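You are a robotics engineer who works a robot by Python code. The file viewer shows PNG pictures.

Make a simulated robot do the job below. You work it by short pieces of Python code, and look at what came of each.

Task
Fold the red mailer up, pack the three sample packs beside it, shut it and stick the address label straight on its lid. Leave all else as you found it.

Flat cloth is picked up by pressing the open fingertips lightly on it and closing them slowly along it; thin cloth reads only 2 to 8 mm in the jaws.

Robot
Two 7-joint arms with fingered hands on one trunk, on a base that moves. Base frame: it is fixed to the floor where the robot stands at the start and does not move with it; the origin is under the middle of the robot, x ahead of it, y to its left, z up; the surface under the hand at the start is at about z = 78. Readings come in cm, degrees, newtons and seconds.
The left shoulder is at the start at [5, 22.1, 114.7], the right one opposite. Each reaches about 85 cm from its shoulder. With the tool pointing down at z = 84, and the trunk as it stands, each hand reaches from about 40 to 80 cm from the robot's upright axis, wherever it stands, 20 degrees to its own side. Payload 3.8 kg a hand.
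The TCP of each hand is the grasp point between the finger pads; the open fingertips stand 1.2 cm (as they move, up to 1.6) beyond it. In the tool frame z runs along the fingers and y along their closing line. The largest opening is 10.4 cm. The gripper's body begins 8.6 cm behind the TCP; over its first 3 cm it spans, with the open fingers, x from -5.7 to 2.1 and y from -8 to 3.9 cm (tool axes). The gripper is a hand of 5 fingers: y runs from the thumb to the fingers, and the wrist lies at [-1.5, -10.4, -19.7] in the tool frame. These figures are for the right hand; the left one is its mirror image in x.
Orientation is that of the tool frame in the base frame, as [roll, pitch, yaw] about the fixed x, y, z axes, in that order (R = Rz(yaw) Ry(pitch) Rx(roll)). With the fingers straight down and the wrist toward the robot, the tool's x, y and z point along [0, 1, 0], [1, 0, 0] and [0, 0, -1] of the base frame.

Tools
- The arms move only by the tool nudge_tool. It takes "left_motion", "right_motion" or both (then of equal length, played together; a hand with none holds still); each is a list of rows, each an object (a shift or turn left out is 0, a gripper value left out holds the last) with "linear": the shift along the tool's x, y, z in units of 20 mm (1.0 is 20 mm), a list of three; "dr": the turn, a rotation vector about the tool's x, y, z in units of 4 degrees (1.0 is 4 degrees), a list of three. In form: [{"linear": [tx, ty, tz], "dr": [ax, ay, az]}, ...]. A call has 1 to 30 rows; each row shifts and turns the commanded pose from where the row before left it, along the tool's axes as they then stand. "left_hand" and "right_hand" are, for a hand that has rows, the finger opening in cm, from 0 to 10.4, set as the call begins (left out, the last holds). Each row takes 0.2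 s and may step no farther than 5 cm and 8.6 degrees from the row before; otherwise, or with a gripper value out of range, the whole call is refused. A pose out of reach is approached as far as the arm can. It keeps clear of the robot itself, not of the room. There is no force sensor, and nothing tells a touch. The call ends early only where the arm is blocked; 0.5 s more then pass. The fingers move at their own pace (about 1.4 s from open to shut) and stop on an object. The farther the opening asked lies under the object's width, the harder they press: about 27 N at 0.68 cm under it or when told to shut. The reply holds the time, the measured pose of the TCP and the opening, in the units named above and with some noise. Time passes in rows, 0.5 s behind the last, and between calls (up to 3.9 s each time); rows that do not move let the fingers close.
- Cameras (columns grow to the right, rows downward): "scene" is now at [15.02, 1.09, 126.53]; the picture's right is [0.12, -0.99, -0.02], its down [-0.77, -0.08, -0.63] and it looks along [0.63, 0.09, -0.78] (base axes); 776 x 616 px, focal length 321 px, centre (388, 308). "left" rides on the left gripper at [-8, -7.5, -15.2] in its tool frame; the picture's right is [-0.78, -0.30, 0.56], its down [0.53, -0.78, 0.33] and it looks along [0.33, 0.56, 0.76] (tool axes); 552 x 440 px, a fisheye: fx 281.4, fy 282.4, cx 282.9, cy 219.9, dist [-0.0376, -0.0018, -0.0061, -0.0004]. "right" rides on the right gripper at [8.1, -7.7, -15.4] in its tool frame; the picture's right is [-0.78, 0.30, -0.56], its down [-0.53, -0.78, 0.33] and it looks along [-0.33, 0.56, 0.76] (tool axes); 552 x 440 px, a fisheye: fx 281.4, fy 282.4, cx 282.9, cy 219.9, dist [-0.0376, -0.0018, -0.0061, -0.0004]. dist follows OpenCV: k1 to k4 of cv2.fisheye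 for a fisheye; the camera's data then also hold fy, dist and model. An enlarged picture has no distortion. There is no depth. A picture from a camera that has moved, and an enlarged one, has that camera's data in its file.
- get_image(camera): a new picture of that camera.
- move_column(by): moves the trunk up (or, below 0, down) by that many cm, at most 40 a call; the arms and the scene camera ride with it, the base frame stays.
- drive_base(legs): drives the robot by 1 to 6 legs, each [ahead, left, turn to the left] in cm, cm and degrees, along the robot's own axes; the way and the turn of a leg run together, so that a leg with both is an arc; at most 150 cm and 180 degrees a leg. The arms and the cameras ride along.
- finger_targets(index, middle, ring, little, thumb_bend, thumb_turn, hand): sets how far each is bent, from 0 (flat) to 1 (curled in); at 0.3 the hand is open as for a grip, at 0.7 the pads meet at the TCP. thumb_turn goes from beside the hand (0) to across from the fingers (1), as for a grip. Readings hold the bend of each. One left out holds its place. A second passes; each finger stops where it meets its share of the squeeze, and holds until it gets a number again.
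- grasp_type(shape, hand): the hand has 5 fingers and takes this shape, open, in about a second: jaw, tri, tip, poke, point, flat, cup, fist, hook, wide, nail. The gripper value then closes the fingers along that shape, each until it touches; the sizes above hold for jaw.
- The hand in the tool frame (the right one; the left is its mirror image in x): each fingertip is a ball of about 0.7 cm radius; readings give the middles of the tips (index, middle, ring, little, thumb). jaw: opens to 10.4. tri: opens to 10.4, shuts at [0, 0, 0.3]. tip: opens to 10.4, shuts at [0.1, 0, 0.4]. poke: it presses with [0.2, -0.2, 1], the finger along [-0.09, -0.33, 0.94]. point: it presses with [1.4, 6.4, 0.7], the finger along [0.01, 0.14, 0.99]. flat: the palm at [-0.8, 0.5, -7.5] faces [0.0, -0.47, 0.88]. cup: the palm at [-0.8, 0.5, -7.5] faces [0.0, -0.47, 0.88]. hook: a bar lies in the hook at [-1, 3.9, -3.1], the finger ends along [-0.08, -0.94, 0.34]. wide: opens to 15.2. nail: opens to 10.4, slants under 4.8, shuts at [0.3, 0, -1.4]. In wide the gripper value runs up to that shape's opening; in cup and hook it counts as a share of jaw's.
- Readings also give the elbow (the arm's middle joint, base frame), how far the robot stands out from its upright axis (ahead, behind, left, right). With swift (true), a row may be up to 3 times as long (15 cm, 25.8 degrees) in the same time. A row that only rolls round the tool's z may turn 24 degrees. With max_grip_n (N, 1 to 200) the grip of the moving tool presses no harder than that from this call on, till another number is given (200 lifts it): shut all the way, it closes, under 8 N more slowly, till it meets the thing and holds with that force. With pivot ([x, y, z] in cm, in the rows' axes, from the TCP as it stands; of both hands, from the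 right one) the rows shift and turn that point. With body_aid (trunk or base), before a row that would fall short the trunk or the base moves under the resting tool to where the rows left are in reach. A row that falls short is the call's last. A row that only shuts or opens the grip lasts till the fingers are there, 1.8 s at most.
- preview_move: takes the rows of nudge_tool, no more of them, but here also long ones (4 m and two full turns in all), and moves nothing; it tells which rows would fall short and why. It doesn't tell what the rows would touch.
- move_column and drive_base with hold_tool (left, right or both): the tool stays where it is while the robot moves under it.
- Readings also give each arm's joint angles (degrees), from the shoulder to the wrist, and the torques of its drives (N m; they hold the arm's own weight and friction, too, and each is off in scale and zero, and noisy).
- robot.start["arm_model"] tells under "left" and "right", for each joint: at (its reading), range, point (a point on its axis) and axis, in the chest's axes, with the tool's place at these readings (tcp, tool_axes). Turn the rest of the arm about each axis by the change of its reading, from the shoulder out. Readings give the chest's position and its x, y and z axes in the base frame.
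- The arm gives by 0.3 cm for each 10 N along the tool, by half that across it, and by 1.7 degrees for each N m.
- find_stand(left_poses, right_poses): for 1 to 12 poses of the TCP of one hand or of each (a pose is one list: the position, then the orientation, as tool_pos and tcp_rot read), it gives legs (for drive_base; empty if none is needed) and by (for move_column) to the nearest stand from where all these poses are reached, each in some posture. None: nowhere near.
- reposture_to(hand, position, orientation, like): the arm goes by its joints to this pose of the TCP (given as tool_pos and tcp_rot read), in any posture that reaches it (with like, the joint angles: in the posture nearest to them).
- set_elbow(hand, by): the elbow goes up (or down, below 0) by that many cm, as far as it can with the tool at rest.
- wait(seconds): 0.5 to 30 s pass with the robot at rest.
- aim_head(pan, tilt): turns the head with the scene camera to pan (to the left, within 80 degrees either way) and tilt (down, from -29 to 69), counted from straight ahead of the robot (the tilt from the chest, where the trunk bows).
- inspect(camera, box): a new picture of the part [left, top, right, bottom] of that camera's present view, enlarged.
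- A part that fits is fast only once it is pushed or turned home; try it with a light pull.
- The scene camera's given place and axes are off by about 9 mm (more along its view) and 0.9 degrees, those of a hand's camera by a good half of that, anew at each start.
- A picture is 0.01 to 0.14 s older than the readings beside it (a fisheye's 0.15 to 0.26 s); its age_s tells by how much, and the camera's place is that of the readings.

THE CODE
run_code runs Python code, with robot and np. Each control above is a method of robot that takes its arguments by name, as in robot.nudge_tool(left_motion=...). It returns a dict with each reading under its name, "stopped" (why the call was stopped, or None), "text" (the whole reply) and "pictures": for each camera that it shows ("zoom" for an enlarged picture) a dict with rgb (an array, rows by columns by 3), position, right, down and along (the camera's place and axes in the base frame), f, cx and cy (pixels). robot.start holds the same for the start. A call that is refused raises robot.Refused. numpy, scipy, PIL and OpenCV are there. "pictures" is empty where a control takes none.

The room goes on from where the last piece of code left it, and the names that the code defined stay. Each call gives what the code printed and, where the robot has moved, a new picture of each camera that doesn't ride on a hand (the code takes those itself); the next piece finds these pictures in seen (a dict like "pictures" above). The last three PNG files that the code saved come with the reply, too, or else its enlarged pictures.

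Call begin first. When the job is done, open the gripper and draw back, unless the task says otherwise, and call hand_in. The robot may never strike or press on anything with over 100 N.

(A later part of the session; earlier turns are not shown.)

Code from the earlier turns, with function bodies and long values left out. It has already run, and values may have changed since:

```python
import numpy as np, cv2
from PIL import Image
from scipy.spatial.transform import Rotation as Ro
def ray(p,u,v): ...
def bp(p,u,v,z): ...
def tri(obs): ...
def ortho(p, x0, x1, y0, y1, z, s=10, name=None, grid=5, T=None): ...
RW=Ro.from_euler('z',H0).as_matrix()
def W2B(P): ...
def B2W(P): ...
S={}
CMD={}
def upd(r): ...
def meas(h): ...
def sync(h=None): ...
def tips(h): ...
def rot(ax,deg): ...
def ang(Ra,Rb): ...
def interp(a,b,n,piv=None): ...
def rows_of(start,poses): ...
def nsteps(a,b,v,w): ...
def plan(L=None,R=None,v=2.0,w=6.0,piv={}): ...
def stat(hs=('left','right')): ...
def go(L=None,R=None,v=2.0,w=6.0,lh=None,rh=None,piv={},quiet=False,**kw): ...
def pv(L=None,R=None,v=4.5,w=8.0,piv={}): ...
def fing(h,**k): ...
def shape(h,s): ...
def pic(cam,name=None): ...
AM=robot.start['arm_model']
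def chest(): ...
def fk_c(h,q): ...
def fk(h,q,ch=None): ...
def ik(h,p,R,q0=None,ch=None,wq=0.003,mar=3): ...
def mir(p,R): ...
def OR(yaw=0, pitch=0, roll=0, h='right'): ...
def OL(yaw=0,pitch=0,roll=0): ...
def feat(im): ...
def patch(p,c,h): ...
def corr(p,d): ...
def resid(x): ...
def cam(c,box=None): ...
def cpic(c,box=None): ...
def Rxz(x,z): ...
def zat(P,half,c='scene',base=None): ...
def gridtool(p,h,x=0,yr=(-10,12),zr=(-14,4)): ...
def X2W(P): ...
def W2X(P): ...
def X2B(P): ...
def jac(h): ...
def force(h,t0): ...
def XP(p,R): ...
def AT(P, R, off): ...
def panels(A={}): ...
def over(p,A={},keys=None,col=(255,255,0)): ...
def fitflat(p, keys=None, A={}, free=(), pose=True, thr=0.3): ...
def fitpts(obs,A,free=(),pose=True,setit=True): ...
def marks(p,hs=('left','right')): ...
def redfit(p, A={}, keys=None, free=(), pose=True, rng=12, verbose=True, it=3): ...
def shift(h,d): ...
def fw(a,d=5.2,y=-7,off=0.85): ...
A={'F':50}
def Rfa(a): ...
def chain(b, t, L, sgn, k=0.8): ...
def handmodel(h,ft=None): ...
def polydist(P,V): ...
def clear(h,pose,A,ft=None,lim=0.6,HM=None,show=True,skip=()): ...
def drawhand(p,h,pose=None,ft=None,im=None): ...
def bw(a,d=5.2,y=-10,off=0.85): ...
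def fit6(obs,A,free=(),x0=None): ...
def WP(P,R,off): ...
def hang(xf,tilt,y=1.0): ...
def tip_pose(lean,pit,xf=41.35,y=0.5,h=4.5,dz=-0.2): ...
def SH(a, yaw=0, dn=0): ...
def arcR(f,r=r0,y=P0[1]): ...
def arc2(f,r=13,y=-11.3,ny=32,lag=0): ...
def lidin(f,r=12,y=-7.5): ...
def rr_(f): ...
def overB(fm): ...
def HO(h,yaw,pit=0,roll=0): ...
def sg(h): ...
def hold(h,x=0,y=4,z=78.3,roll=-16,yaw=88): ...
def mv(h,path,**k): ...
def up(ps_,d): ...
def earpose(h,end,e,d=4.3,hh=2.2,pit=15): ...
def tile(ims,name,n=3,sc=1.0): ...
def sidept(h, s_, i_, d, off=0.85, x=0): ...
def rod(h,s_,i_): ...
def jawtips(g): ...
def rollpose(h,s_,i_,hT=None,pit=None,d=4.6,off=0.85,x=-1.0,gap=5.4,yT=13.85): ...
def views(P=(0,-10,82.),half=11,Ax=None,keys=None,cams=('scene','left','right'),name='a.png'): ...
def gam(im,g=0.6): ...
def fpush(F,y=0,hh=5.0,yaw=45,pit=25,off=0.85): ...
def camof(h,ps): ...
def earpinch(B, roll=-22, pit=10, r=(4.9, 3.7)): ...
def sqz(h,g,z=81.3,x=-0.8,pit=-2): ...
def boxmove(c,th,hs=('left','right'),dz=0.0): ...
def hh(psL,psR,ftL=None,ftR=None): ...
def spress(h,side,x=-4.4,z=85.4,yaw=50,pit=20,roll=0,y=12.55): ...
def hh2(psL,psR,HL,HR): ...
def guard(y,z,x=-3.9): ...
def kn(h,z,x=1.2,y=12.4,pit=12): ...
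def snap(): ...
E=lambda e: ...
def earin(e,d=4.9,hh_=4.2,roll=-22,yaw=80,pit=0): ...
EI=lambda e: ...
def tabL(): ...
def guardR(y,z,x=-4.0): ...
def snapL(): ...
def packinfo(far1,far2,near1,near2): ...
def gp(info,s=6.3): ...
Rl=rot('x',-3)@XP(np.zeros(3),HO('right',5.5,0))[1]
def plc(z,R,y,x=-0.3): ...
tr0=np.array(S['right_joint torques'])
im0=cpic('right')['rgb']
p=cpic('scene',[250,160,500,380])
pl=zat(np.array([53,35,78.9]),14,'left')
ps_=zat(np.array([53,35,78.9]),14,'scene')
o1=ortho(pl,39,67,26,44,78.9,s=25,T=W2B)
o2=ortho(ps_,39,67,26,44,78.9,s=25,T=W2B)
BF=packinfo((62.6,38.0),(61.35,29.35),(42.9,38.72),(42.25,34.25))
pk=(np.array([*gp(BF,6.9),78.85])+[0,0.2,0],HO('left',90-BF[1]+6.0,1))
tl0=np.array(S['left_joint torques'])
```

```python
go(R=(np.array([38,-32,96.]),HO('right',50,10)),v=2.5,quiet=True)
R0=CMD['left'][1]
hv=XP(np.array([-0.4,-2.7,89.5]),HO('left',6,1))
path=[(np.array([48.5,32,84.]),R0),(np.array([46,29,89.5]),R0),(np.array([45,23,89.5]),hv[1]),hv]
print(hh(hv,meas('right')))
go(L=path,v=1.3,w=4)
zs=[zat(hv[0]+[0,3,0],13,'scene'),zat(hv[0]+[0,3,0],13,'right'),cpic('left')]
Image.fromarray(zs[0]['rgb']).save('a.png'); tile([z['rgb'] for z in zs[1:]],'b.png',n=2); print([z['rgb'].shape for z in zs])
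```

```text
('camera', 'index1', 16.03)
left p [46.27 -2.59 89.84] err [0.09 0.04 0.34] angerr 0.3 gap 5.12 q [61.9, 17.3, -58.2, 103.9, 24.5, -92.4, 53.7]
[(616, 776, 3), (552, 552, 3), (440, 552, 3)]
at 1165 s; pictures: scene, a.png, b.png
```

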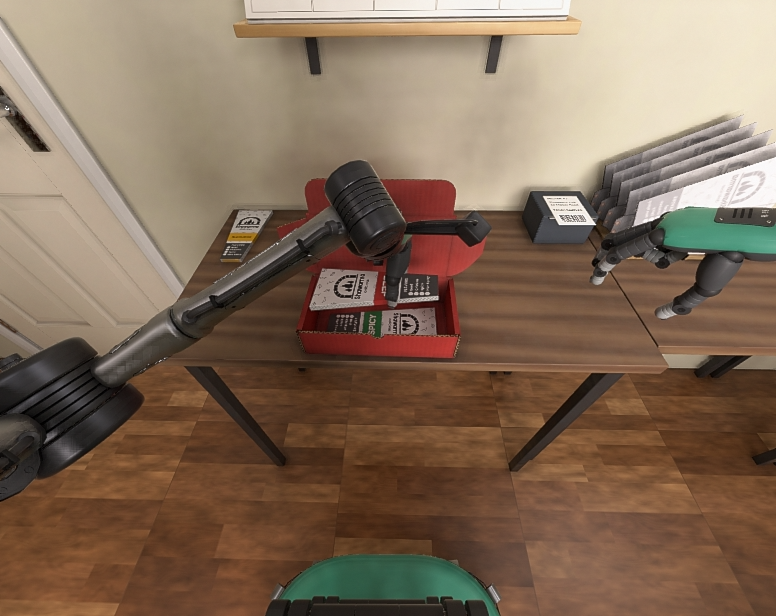

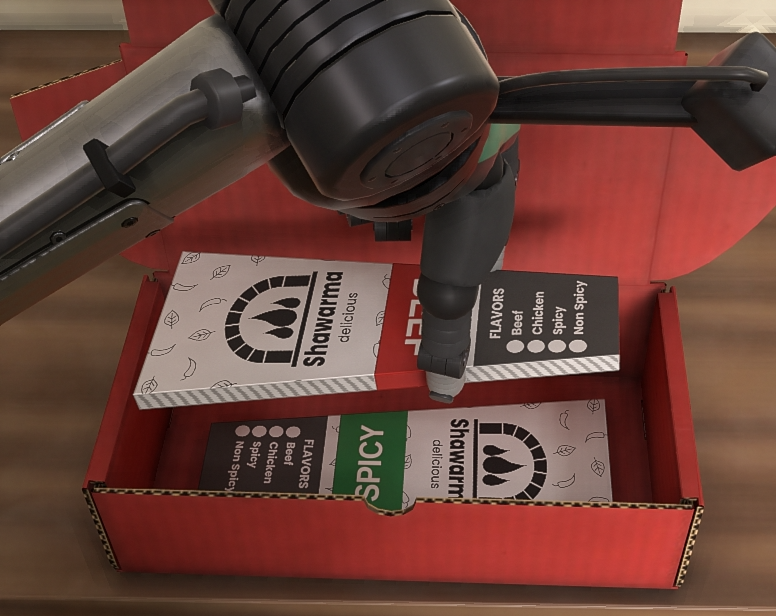

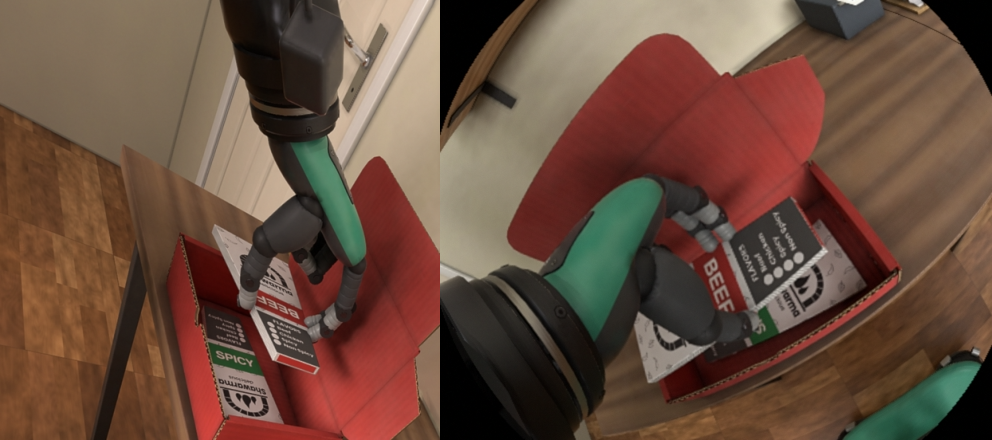

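```python
k1=552/440
for nm,o in [('wide front',[(134,395),(214*k1,225*k1),(209,381)]),('narrow front',[(620,354),(279*k1,351*k1),(382,246)]),('narrow back',[(617,276),(320*k1,366*k1),(353,197)])]:
    Xr,res=tri([(z,u,v) for z,(u,v) in zip(zs,o)]); print(nm,np.round(W2X(B2W(Xr)),2),np.round(res,2))
print('wide back',np.round(W2X(B2W(bp(zs[0],183,251,89))),2))
print('spicy',np.round(W2X(B2W(bp(zs[0],211,423,79.1))),2),np.round(W2X(B2W(bp(zs[0],605,400,79.1))),2))
HL=handmodel('left')
for x in (-0.6,-0.3,0):
    ps=XP(np.array([x,-2.7,80.3]),HO('left',6,1)); print(x,clear('left',ps,A,lim=1.2,HM=HL,show=False))
```

```text
wide front [-4.35 10.59 87.95] [0.09 0.02 0.11]
narrow front [-3.27 -9.21 90.17] [0.1  0.13 0.09]
narrow back [ 1.03 -9.45 90.19] [0.2  0.13 0.27]
wide back [ 3.47  9.81 89.  ]
spicy [ 1.74  9.7  79.1 ] [  3.95 -10.05  79.1 ]
-0.6 {'base': ('thumb3', 1.0), 'F': ('thumb2', 0.1), 'B': ('middle1', 0.9), 'lid': ('middle1', 1.0), 'table': ('thumb3', 1.2)}
-0.3 {'base': ('thumb3', 1.0), 'F': ('thumb2', 0.4), 'B': ('middle1', 0.6), 'lid': ('middle1', 0.7), 'table': ('thumb3', 1.2)}
0 {'base': ('thumb3', 1.0), 'F': ('thumb2', 0.7), 'B': ('middle1', 0.3), 'lid': ('middle1', 0.4), 'table': ('thumb3', 1.2)}
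at 1165 s; pictures: none, as the robot has not moved
```

```python
Rl=rot('z',2.5)@rot('x',4.5)@CMD['left'][1]
go(L=[plc(87,Rl,-3.4,x=-0.35),plc(82.0,Rl,-3.4,x=-0.35)],v=1.0,w=2,quiet=True); tl0=np.array(S['left_joint torques'])
for z in (81.0,80.5,80.15):
    go(L=[plc(z,Rl,-3.4,x=-0.35)]*2,v=0.4,quiet=True); f=force('left',tl0); print(z,np.round(W2X(meas('left')[0]),2),np.round(f,1),S['left_finger_gap'])
    if f[2]>2.5: break
im0=cpic('left')['rgb']
go(L=[CMD['left']]*3,lh=6.7,max_grip_n=200,quiet=True); upd(robot.wait(seconds=0.6)); print(S['left_finger_gap'])
go(L=[plc(82.5,Rl,-3.4,x=-0.35),plc(90,Rl,-3.4,x=-0.6)],v=1.0,quiet=True)
go(L=[(np.array([40,24,97.]),HO('left',55,10))],v=2.5,quiet=True)
p=cpic('scene',[250,160,500,380]); redfit(p,A,['lid','tuck','F','wR'],free=('F','B'),pose=True)
tile([im0,p['rgb']],'a.png',n=2)
```

```text
81.0 [-0.1  -3.58 81.27] [0.1 0.5 0.6] 5.12
80.5 [-0.15 -3.57 80.79] [0.  0.7 0.6] 5.12
80.15 [-0.26 -3.56 80.46] [ 0.2 -0.4  0.9] 5.12
6.64
n 116 med 0.40 c [46.68  0.05  0.  ] th -2.0 {'F': 88.4, 'B': 87.2}
at 1177 s; pictures: scene, a.png
```

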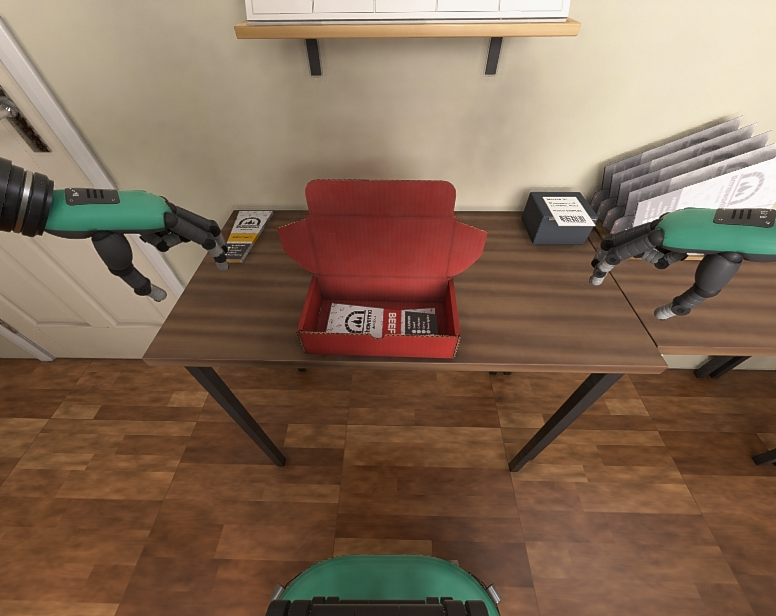

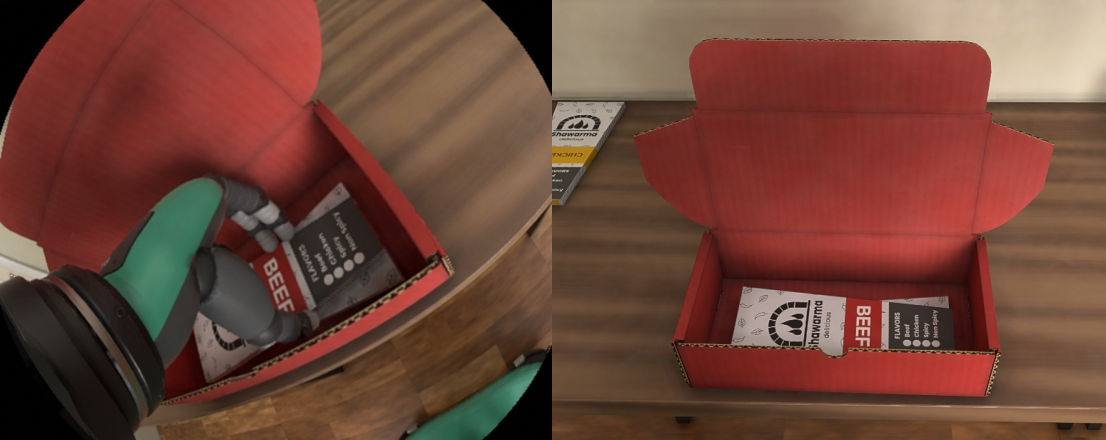

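```python
p=cpic('scene')
for u,v in[(283,465),(512,471),(303,371),(500,372)]: print('leg foot',np.round(B2W(bp(p,u,v,0)),1))
pl=cpic('left'); pr=cpic('right')
tile([pl['rgb'],pr['rgb']],'a.png',n=2)
CH=packinfo((84.5,38.6),(84.5,29.9),(65.05,36.35),(65.05,31.85))
pk=(np.array([*gp(CH,6.9),78.85]),HO('left',96,1))
def topose(ps): return [*map(float,W2B(ps[0])),*map(float,Ro.from_matrix(RW@ps[1]).as_euler('xyz',degrees=True))]
print(robot.find_stand(left_poses=[topose(pk),topose(up(pk,[0,0,5])),topose(plc(81.5,Rl,-3.4)),topose(plc(89,Rl,-3.4))])['text'])
c,C=chest()
for dx,dy,dz in[(18,0,0),(22,0,0),(25,0,0),(18,0,-6),(20,3,-4)]:
    ch=(c+[dx,dy,dz],C); print(dx,dy,dz,[ (np.round(ik('left',*q,ch=ch)[0]).tolist(),round(ik('left',*q,ch=ch)[1],2)) for q in (pk,plc(89,Rl,-3.4))])
```

```text
leg foot [43.7 37.6  0. ]
leg foot [ 42.  -45.1   0. ]
leg foot [82.6 37.3  0. ]
leg foot [ 82.2 -49.8   0. ]
legs: [[22.5, 7.5, 0.0], [0.0, 0.0, -15.0]]
by: -10.0
18 0 0 [([79.0, 25.0, -43.0, 11.0, 84.0, -94.0, -115.0], np.float64(1.17)), ([73.0, 19.0, -83.0, 131.0, 31.0, -112.0, 88.0], np.float64(0.01))]
22 0 0 [([66.0, 38.0, -43.0, 40.0, 92.0, -95.0, -103.0], np.float64(0.01)), ([83.0, 17.0, -91.0, 136.0, 40.0, -112.0, 102.0], np.float64(0.01))]
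25 0 0 [([58.0, 45.0, -40.0, 56.0, 95.0, -93.0, -97.0], np.float64(0.01)), ([89.0, 13.0, -96.0, 139.0, 45.0, -112.0, 112.0], np.float64(0.01))]
18 0 -6 [([85.0, 26.0, -45.0, 12.0, 85.0, -99.0, -111.0], np.float64(0.34)), ([88.0, 19.0, -81.0, 132.0, 48.0, -112.0, 94.0], np.float64(0.01))]
20 3 -4 [([71.0, 35.0, -44.0, 41.0, 91.0, -96.0, -97.0], np.float64(0.01)), ([89.0, 12.0, -86.0, 129.0, 47.0, -112.0, 100.0], np.float64(0.01))]
at 1177 s; pictures: scene, a.png
```

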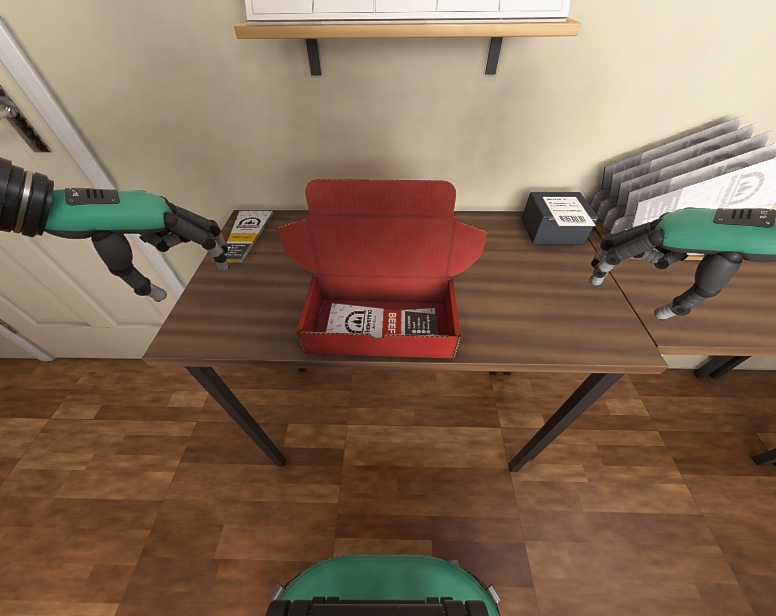

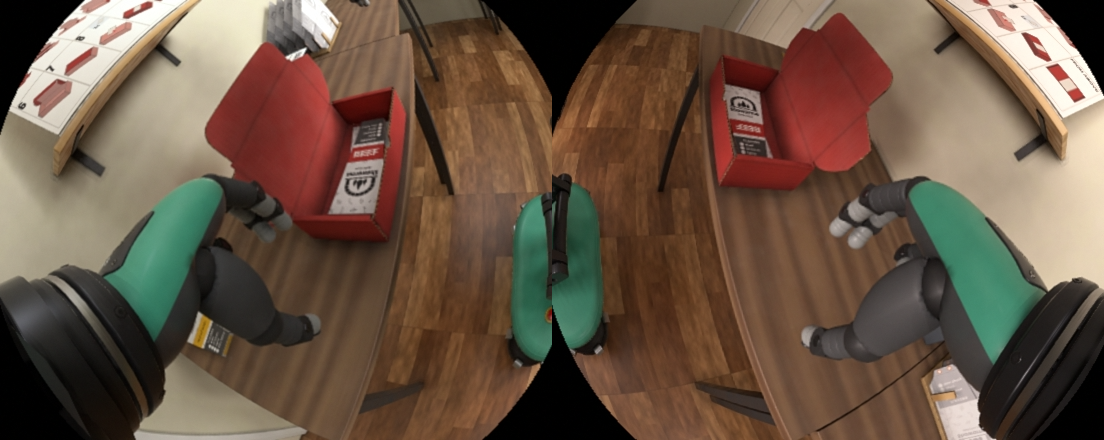

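```python
go(L=(np.array([38,27,98.]),HO('left',95,5)),R=(np.array([38,-30,97.]),HO('right',90,5)),v=2.5,quiet=True)
upd(robot.aim_head(pan=0,tilt=69)); upd(robot.wait(seconds=0.6))
p=cpic('scene'); pl=cpic('left'); pr=cpic('right')
Image.fromarray(p['rgb']).save('a.png'); Image.fromarray(np.hstack([gam(pl['rgb']),gam(pr['rgb'])])).save('b.png')
upd(robot.aim_head(pan=0,tilt=40))
```

```text
at 1182 s; pictures: scene, a.png, b.png
```

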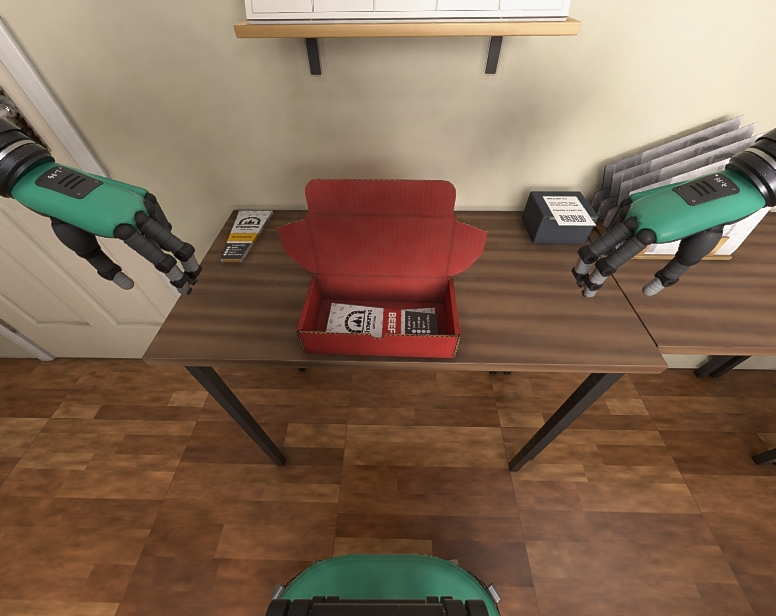

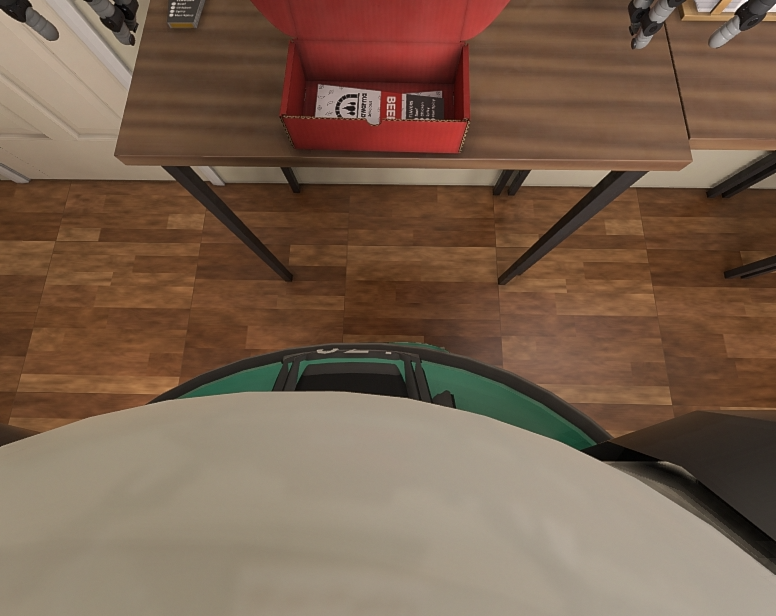

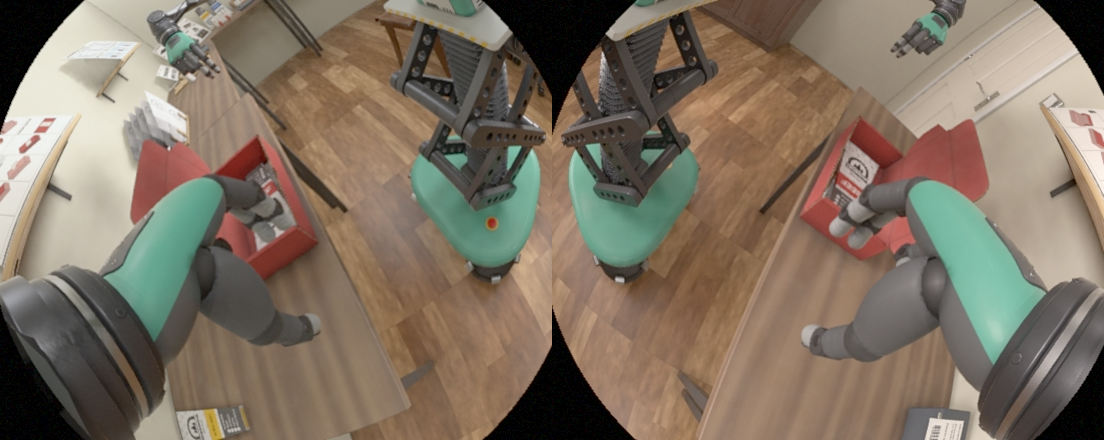

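```python
for nm,a,b in[('knee R',(397,82),(93,125)),('knee L',(472,135),(160,68)),('base front',(412,180),(146,170))]:
    Xr,res=tri([(pl,*a),(pr,*b)]); print(nm,np.round(B2W(Xr),1),np.round(res,1))
for z in (80,85,90): print(z,np.round(B2W(bp(pl,493,49,z)),1),np.round(B2W(bp(pr,55,41,z)),1))
```

```text
knee R [  8.  -11.2  72.7] [0.3 0.3]
knee L [ 7.4 12.1 72.7] [0.2 0.2]
base front [18.6 -0.1 54.7] [0.2 0.2]
80 [-10.1   5.8  80. ] [-12.1  -6.6  80. ]
85 [-4.1 10.5 85. ] [ -5.5 -11.7  85. ]
90 [ 1.9 15.1 90. ] [  1.  -16.7  90. ]
at 1182 s; pictures: none, as the robot has not moved
```

```python
go(L=(np.array([36,31,94.]),HO('left',92,3)),R=(np.array([26,-33,94.]),HO('right',70,10)),v=2.5,quiet=True)
r=upd(robot.drive_base(legs=[[22,0,0]])); print(r['stopped']); upd(robot.wait(seconds=0.5)); sync(); stat(); print(chest()[0], np.degrees(np.arctan2(chest()[1][1,0],chest()[1][0,0])))
pl=zat(np.array([73,34,78.9]),14,'left'); ps_=zat(np.array([75,34,78.9]),14,'scene')
o1=ortho(pl,60,88,26,44,78.9,s=25,T=W2B); o2=ortho(ps_,60,88,26,44,78.9,s=25,T=W2B)
Image.fromarray(np.hstack([o1,o2])).save('a.png')
```

```text
None
left p [58.54 30.74 94.08] err [0. 0. 0.] angerr 0.0 gap 6.66 q [42.4, 72.0, -24.2, 101.0, 115.1, -90.1, -69.4]
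right p [ 48.36 -32.99  93.86] err [0. 0. 0.] angerr 0.0 gap 6.59 q [50.0, 118.8, -58.4, 124.8, 153.4, -52.9, -87.8]
[ 17.16  -0.11 114.28] -0.061254554650294155
at 1187 s; pictures: scene, a.png
```

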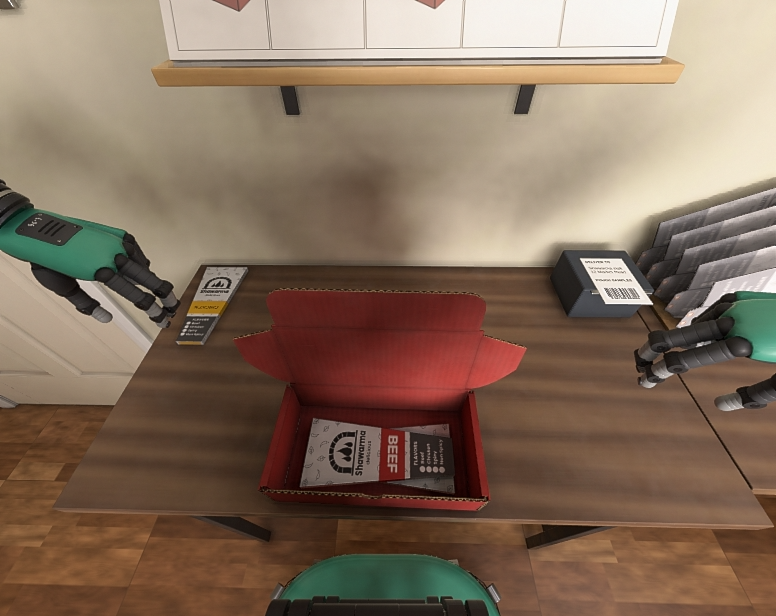

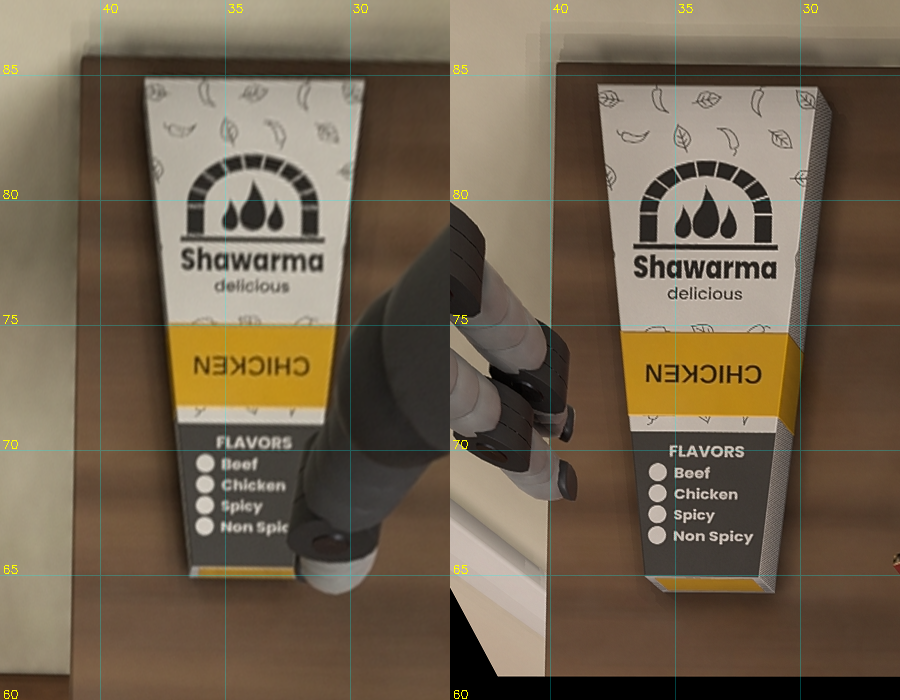

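```python
CH=packinfo((84.7,38.15),(84.65,29.35),(65.15,36.35),(65.15,31.85)); print(CH)
go(L=CMD['left'],lh=8.0,max_grip_n=200,quiet=True)
pk=(np.array([*gp(CH,7.1),78.85])+[0,0.2,0],HO('left',90-CH[1]+6.0,1))
HL=handmodel('left'); print(clear('left',pk,A,lim=1.5,HM=HL,show=False))
go(L=[up(pk,[-3,-1,9]),up(pk,[0,0,4]),up(pk,[0,0,0.9])],v=2,quiet=True); tl0=np.array(S['left_joint torques'])
go(L=[pk,pk],v=0.3); print(np.round(force('left',tl0),1),np.round(tips('left'),2).tolist())
go(L=[pk]*3,lh=0.0,max_grip_n=16,quiet=True); upd(robot.wait(seconds=1.0)); print(S['left_finger_gap'],np.round(tips('left'),2).tolist())
go(L=[up(pk,[-0.3,0,1]),up(pk,[-3,-1,3])],v=0.5); upd(robot.wait(seconds=0.7)); print(S['left_finger_gap'])
tile([zat(pk[0]+[0,0,3],11,c)['rgb'] for c in ('scene','right')],'a.png',n=2)
```

```text
(array([75.96, 33.91]), np.float64(-1.0269590421140073), np.float64(19.52813675187677), np.float64(10.816359918063696))
{'table': ('thumb3', -0.3), 'chick': ('thumb3', -0.8)}
left p [72.16 34.13 79.07] err [-0.09 -0.04  0.22] angerr 0.3 gap 7.81 q [65.6, 37.1, -39.6, 40.4, 88.9, -96.4, -103.2]
[-0.5  0.2  3.4] [[70.66, 29.54, 78.76], [72.46, 29.32, 78.77], [74.71, 34.65, 84.62], [75.87, 34.65, 85.3], [72.75, 38.84, 78.72]]
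5.36 [[70.95, 31.47, 78.8], [72.61, 31.13, 78.94], [74.64, 34.91, 85.24], [75.71, 34.86, 85.87], [72.55, 38.29, 78.76]]
left p [69.02 33.09 82.01] err [-0.23 -0.08  0.16] angerr 0.2 gap 5.22 q [58.1, 46.3, -37.7, 61.1, 95.0, -95.9, -92.6]
5.22
at 1197 s; pictures: scene, a.png
```

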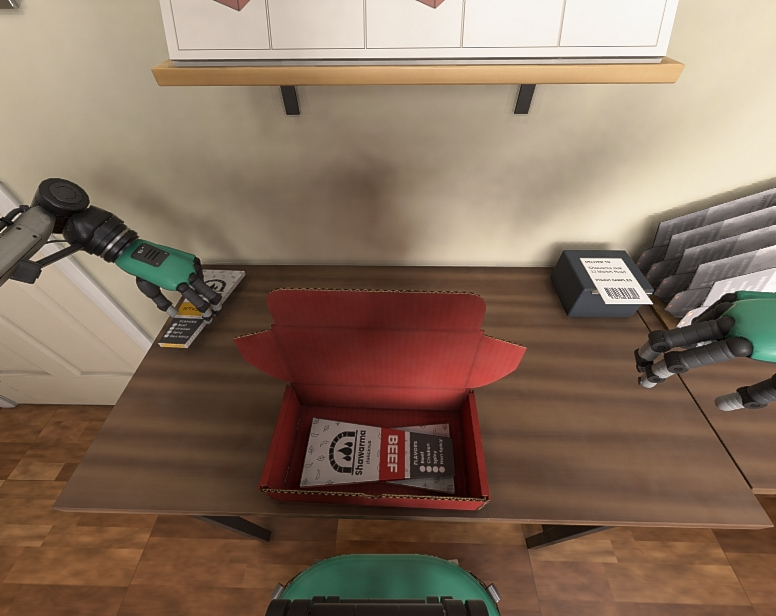

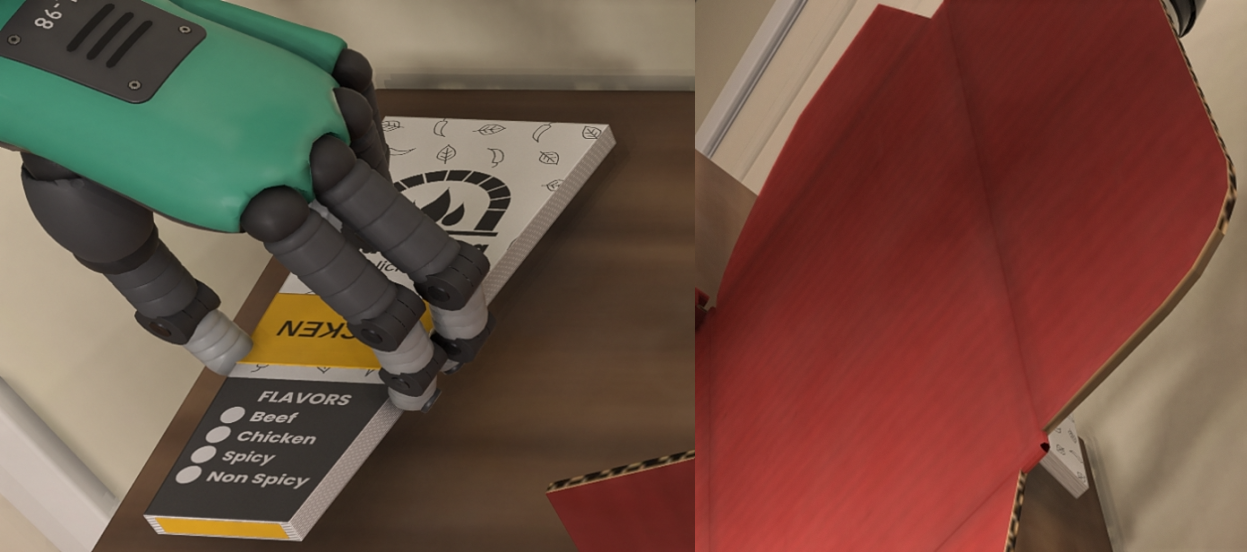

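```python
LBs=zat(np.array([74,-41,84.]),9,'scene'); Image.fromarray(LBs['rgb']).save('a.png')
LBr=zat(np.array([72,-41,84.]),9,'right'); Image.fromarray(LBr['rgb']).save('b.png')
go(L=up(CMD['left'],[0,-2,1.5]),v=0.8,quiet=True)
r=upd(robot.drive_base(legs=[[-22,0,0]])); print(r['stopped']); upd(robot.wait(seconds=0.5)); sync(); stat(); print(chest()[0])
```

```text
None
left p [46.78 31.14 83.5 ] err [0. 0. 0.] angerr 0.0 gap 5.22 q [58.1, 46.3, -37.3, 65.4, 95.2, -96.0, -88.1]
right p [ 25.84 -33.04  93.91] err [0. 0. 0.] angerr 0.0 gap 6.59 q [50.0, 118.8, -58.4, 124.8, 153.4, -52.9, -87.8]
[ -5.08   0.03 114.32]
at 1201 s; pictures: scene, a.png, b.png
```

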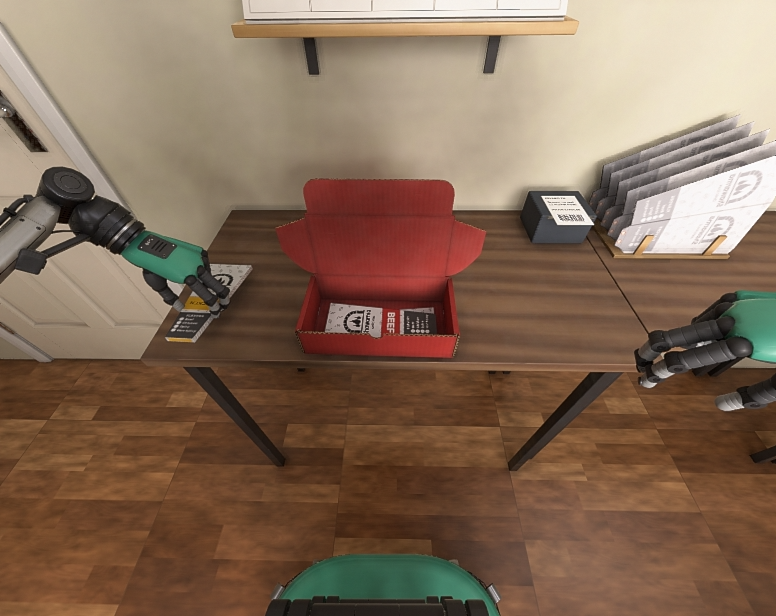

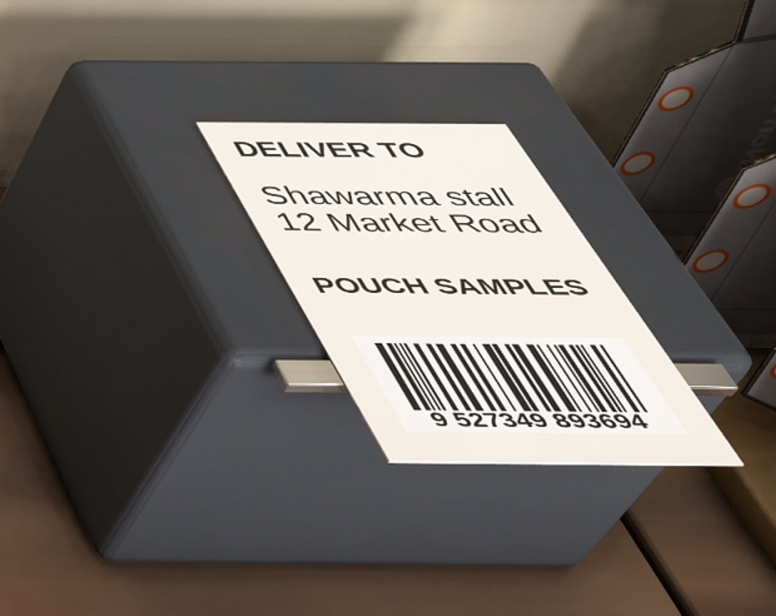

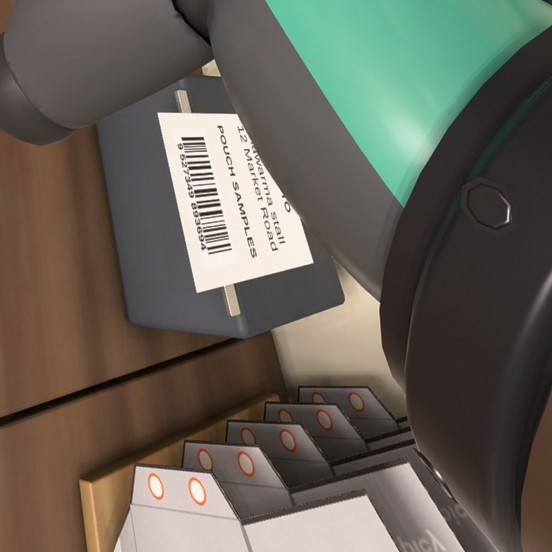

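```python
for nm,a,b in[('FL',(389,463),(158,114)),('FR',(744,466),(197,292)),('BR',(505,124),(314,263))]:
    Xr,res=tri([(LBs,*a),(LBr,*b)]); print(nm,np.round(B2W(Xr),2),np.round(res,2))
go(R=(np.array([36,-32,96.]),HO('right',55,10)),v=2.5,quiet=True)
p=cpic('scene',[250,160,500,380]); redfit(p,A,['lid','tuck','F','wR'],free=('F','B'),pose=True)
R0=CMD['left'][1]
hv=XP(np.array([-0.4,-3.0,89.5]),HO('left',6,1))
path=[(np.array([46,29,89.5]),R0),(np.array([45,23,89.5]),hv[1]),hv]
go(L=path,v=1.3,w=4)
zs=[zat(hv[0]+[0,3,0],13,'scene'),zat(hv[0]+[0,3,0],13,'right'),cpic('left')]
Image.fromarray(zs[0]['rgb']).save('a.png'); Image.fromarray(zs[1]['rgb']).save('b.png'); Image.fromarray(zs[2]['rgb']).save('c.png')
```

```text
FL [ 67.73 -37.36  85.61] [0.03 0.03]
FR [ 67.43 -44.84  85.77] [0. 0.]
BR [ 78.96 -45.12  85.73] [0.01 0.01]
n 115 med 0.40 c [46.66  0.05  0.  ] th -2.0 {'F': 88.4, 'B': 87.1}
left p [46.31 -3.15 89.6 ] err [ 0.15 -0.21  0.1 ] angerr 0.2 gap 5.14 q [60.7, 15.8, -56.9, 103.2, 23.1, -93.3, 52.8]
at 1213 s; pictures: scene, a.png, b.png, c.png
```

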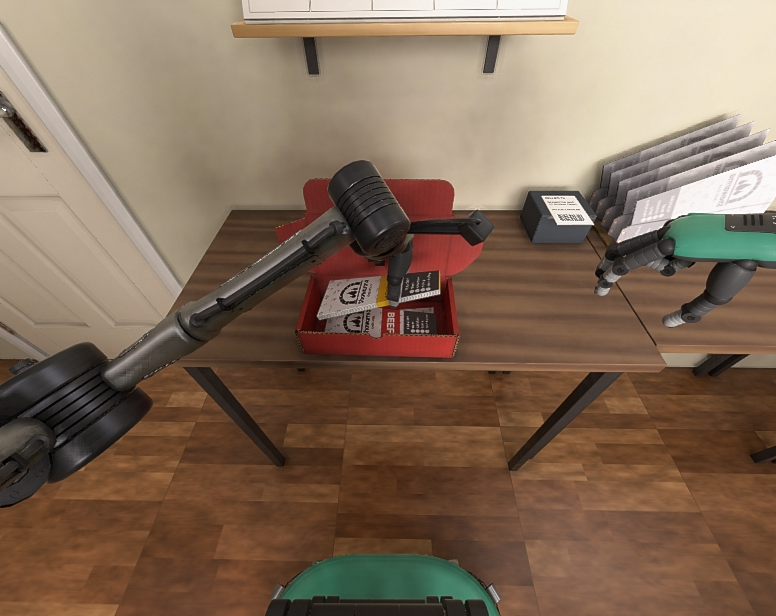

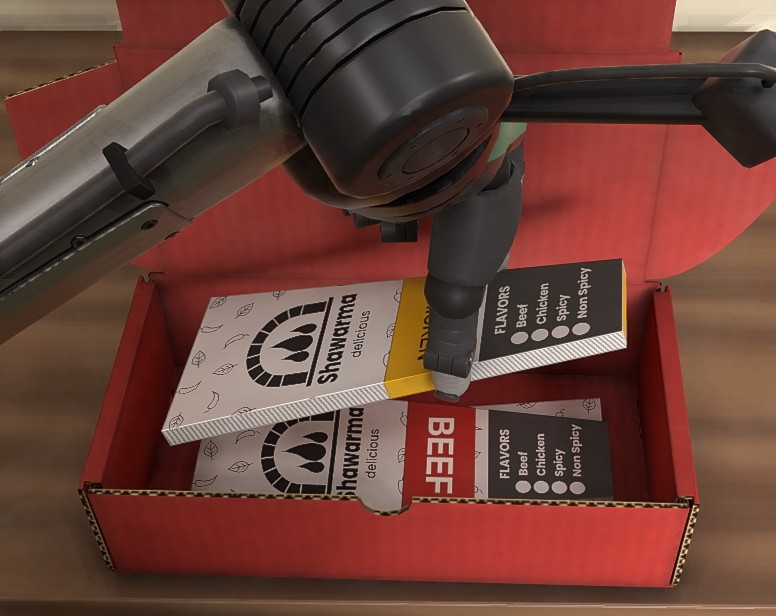

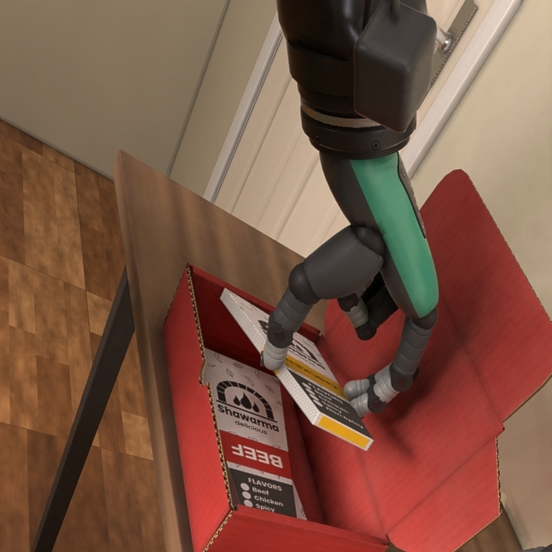

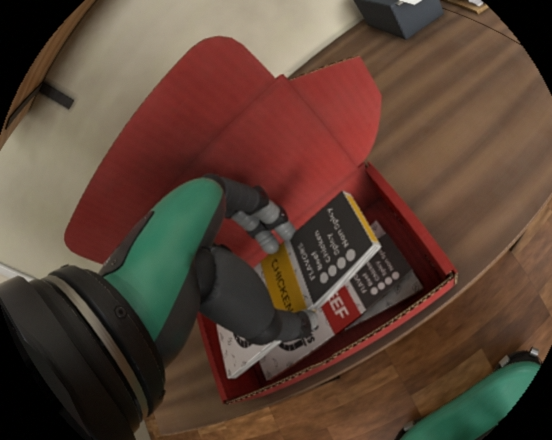

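```python
Q_={}
for nm,o in [('wf',[(162,432),(224,288),(227,375)]),('nf',[(621,332),(322,415),(378,240)]),('nb',[(622,259),(374,440),(344,192)])]:
    Xr,res=tri([(z,u,v) for z,(u,v) in zip(zs,o)]); Q_[nm]=W2X(B2W(Xr)); print(nm,np.round(Q_[nm],2),np.round(res,2))
print('wb',np.round(W2X(B2W(bp(zs[0],209,296,Q_['wf'][2]+0.3))),2))
print('beef',np.round(W2X(B2W(bp(zs[0],607,422,80.1))),2))
HL=handmodel('left')
for a in (0,8,12):
    ps=plc(81.4,rot('x',a)@CMD['left'][1],-3.3); print(a,clear('left',ps,A,lim=1.2,HM=HL,show=False),round(ik('left',*ps)[1],2))
```

```text
wf [-4.17  9.77 85.58] [0.03 0.18 0.17]
nf [-3.17 -9.48 91.16] [0.22 0.05 0.24]
nb [ 1.14 -9.68 91.01] [0.12 0.04 0.14]
wb [ 3.88  8.93 85.88]
beef [  1.58 -10.13  80.1 ]
0 {'F': ('thumb2', 0.6), 'B': ('middle1', 0.8), 'lid': ('middle1', 0.7)} 0.0
8 {'F': ('thumb2', 0.6), 'B': ('middle1', 0.8), 'lid': ('middle1', 0.7)} 0.0
12 {'F': ('thumb2', 0.6), 'B': ('middle1', 0.7), 'lid': ('middle1', 0.7)} 0.0
at 1213 s; pictures: none, as the robot has not moved
```

```python
Rl=rot('z',2.0)@rot('x',8)@CMD['left'][1]
go(L=[plc(86.5,Rl,-3.2,x=-0.35),plc(83.0,Rl,-3.2,x=-0.35)],v=0.8,w=2,quiet=True); tl0=np.array(S['left_joint torques'])
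for z in (82.2,81.6,81.2):
    go(L=[plc(z,Rl,-3.2,x=-0.35)]*2,v=0.4,quiet=True); f=force('left',tl0); print(z,np.round(W2X(meas('left')[0]),2),np.round(f,1),S['left_finger_gap'])
    if f[2]>2.5: break
im0=cpic('left')['rgb']
go(L=[CMD['left']]*3,lh=6.7,max_grip_n=200,quiet=True); upd(robot.wait(seconds=0.6)); print(S['left_finger_gap'])
go(L=[plc(83.5,Rl,-3.2,x=-0.35),plc(90,Rl,-3.2,x=-0.6)],v=1.0,quiet=True)
go(L=[(np.array([40,24,97.]),HO('left',55,10))],v=2.5,quiet=True)
p=cpic('scene',[250,160,500,380]); redfit(p,A,['lid','tuck','F','wR'],free=('F','B'),pose=True)
pl=zat(X2W(np.array([0,0,81.])),14,'left'); pr=zat(X2W(np.array([0,0,81.])),14,'right')
TX=lambda P: W2B(X2W(P))
o1=ortho(pl,-8,8,-14,14,81.1,s=22,T=TX); o2=ortho(pr,-8,8,-14,14,81.1,s=22,T=TX)
Image.fromarray(np.vstack([o1,o2])).save('b.png')
tile([im0,p['rgb']],'a.png',n=2)
```

```text
82.2 [-0.18 -3.43 82.37] [ 0.7  0.1 -0.7] 2.35
81.6 [-0.04 -3.37 82.26] [ 4.4 -1.   6.2] 0.0
6.9
n 117 med 0.35 c [46.67  0.03  0.  ] th -2.0 {'F': 88.3, 'B': 87.2}
at 1225 s; pictures: scene, b.png, a.png
```

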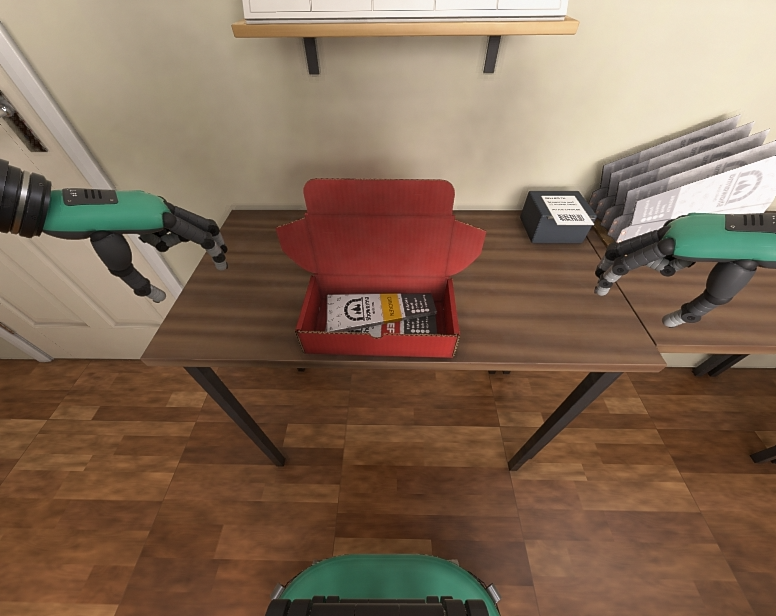

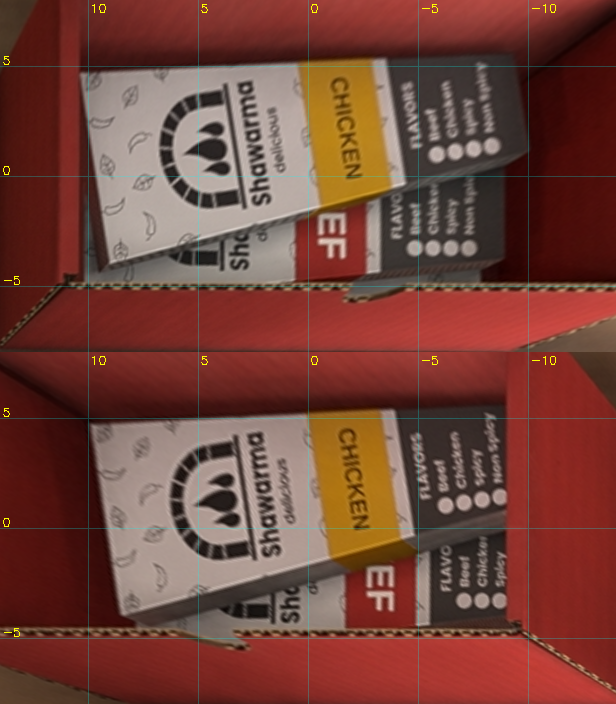

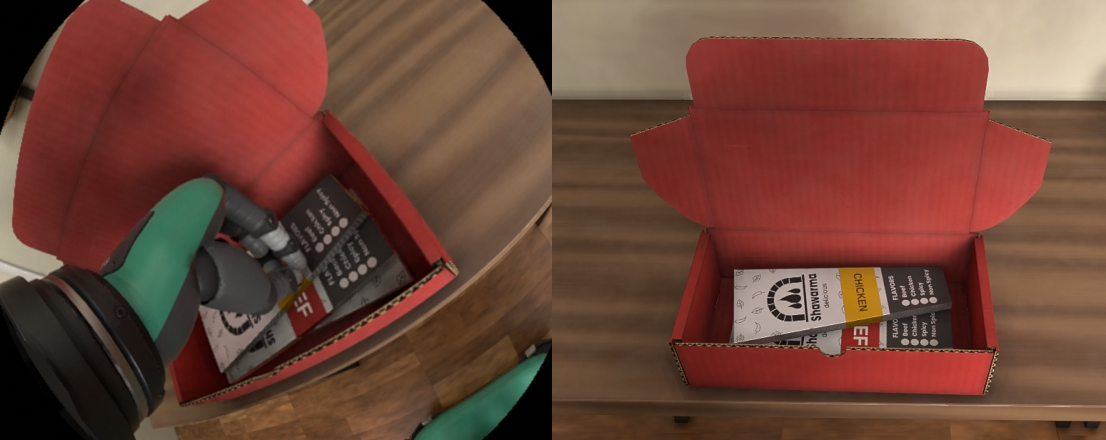

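```python
print(A)
Pn=panels(dict(A,B=90,lid=0)); print(np.round(Pn['wR'],2)); print(np.round(Pn['tuck'],2)); print(np.round(Pn['lid'],2))
z=zat(X2W(np.array([7,-13,90.])),8,'scene'); z2=zat(X2W(np.array([7,13,90.])),8,'scene')
tile([over(z,A,['wR','lid']),over(z2,A,['wL','lid'])],'a.png',n=2)
```

```text
{'F': 88.3, 'B': 87.2, 'lid': 0.4, 'eBR': 90, 'eFR': 90, 'eBL': 90, 'eFL': 90, 'sR': 90, 'iR': 180, 'sL': 90, 'iL': 180}
[[  6.45 -11.8   84.65]
 [  6.45 -13.    84.9 ]
 [  6.45 -14.3   85.7 ]
 [  6.45 -15.8   87.45]
 [  6.45 -17.2   89.95]
 [  6.45 -17.2   94.35]
 [  6.45 -11.8   96.25]]
[[  6.45 -11.3   96.9 ]
 [  6.45 -11.3  100.7 ]
 [  6.45 -10.7  102.1 ]
 [  6.45  -9.2  102.7 ]
 [  6.45   9.2  102.7 ]
 [  6.45  10.7  102.1 ]
 [  6.45  11.3  100.7 ]
 [  6.45  11.3   96.9 ]]
[[  6.45 -11.8   84.35]
 [  6.45 -11.8   96.9 ]
 [  6.45  11.8   96.9 ]
 [  6.45  11.8   84.35]]
at 1225 s; pictures: a.png
```

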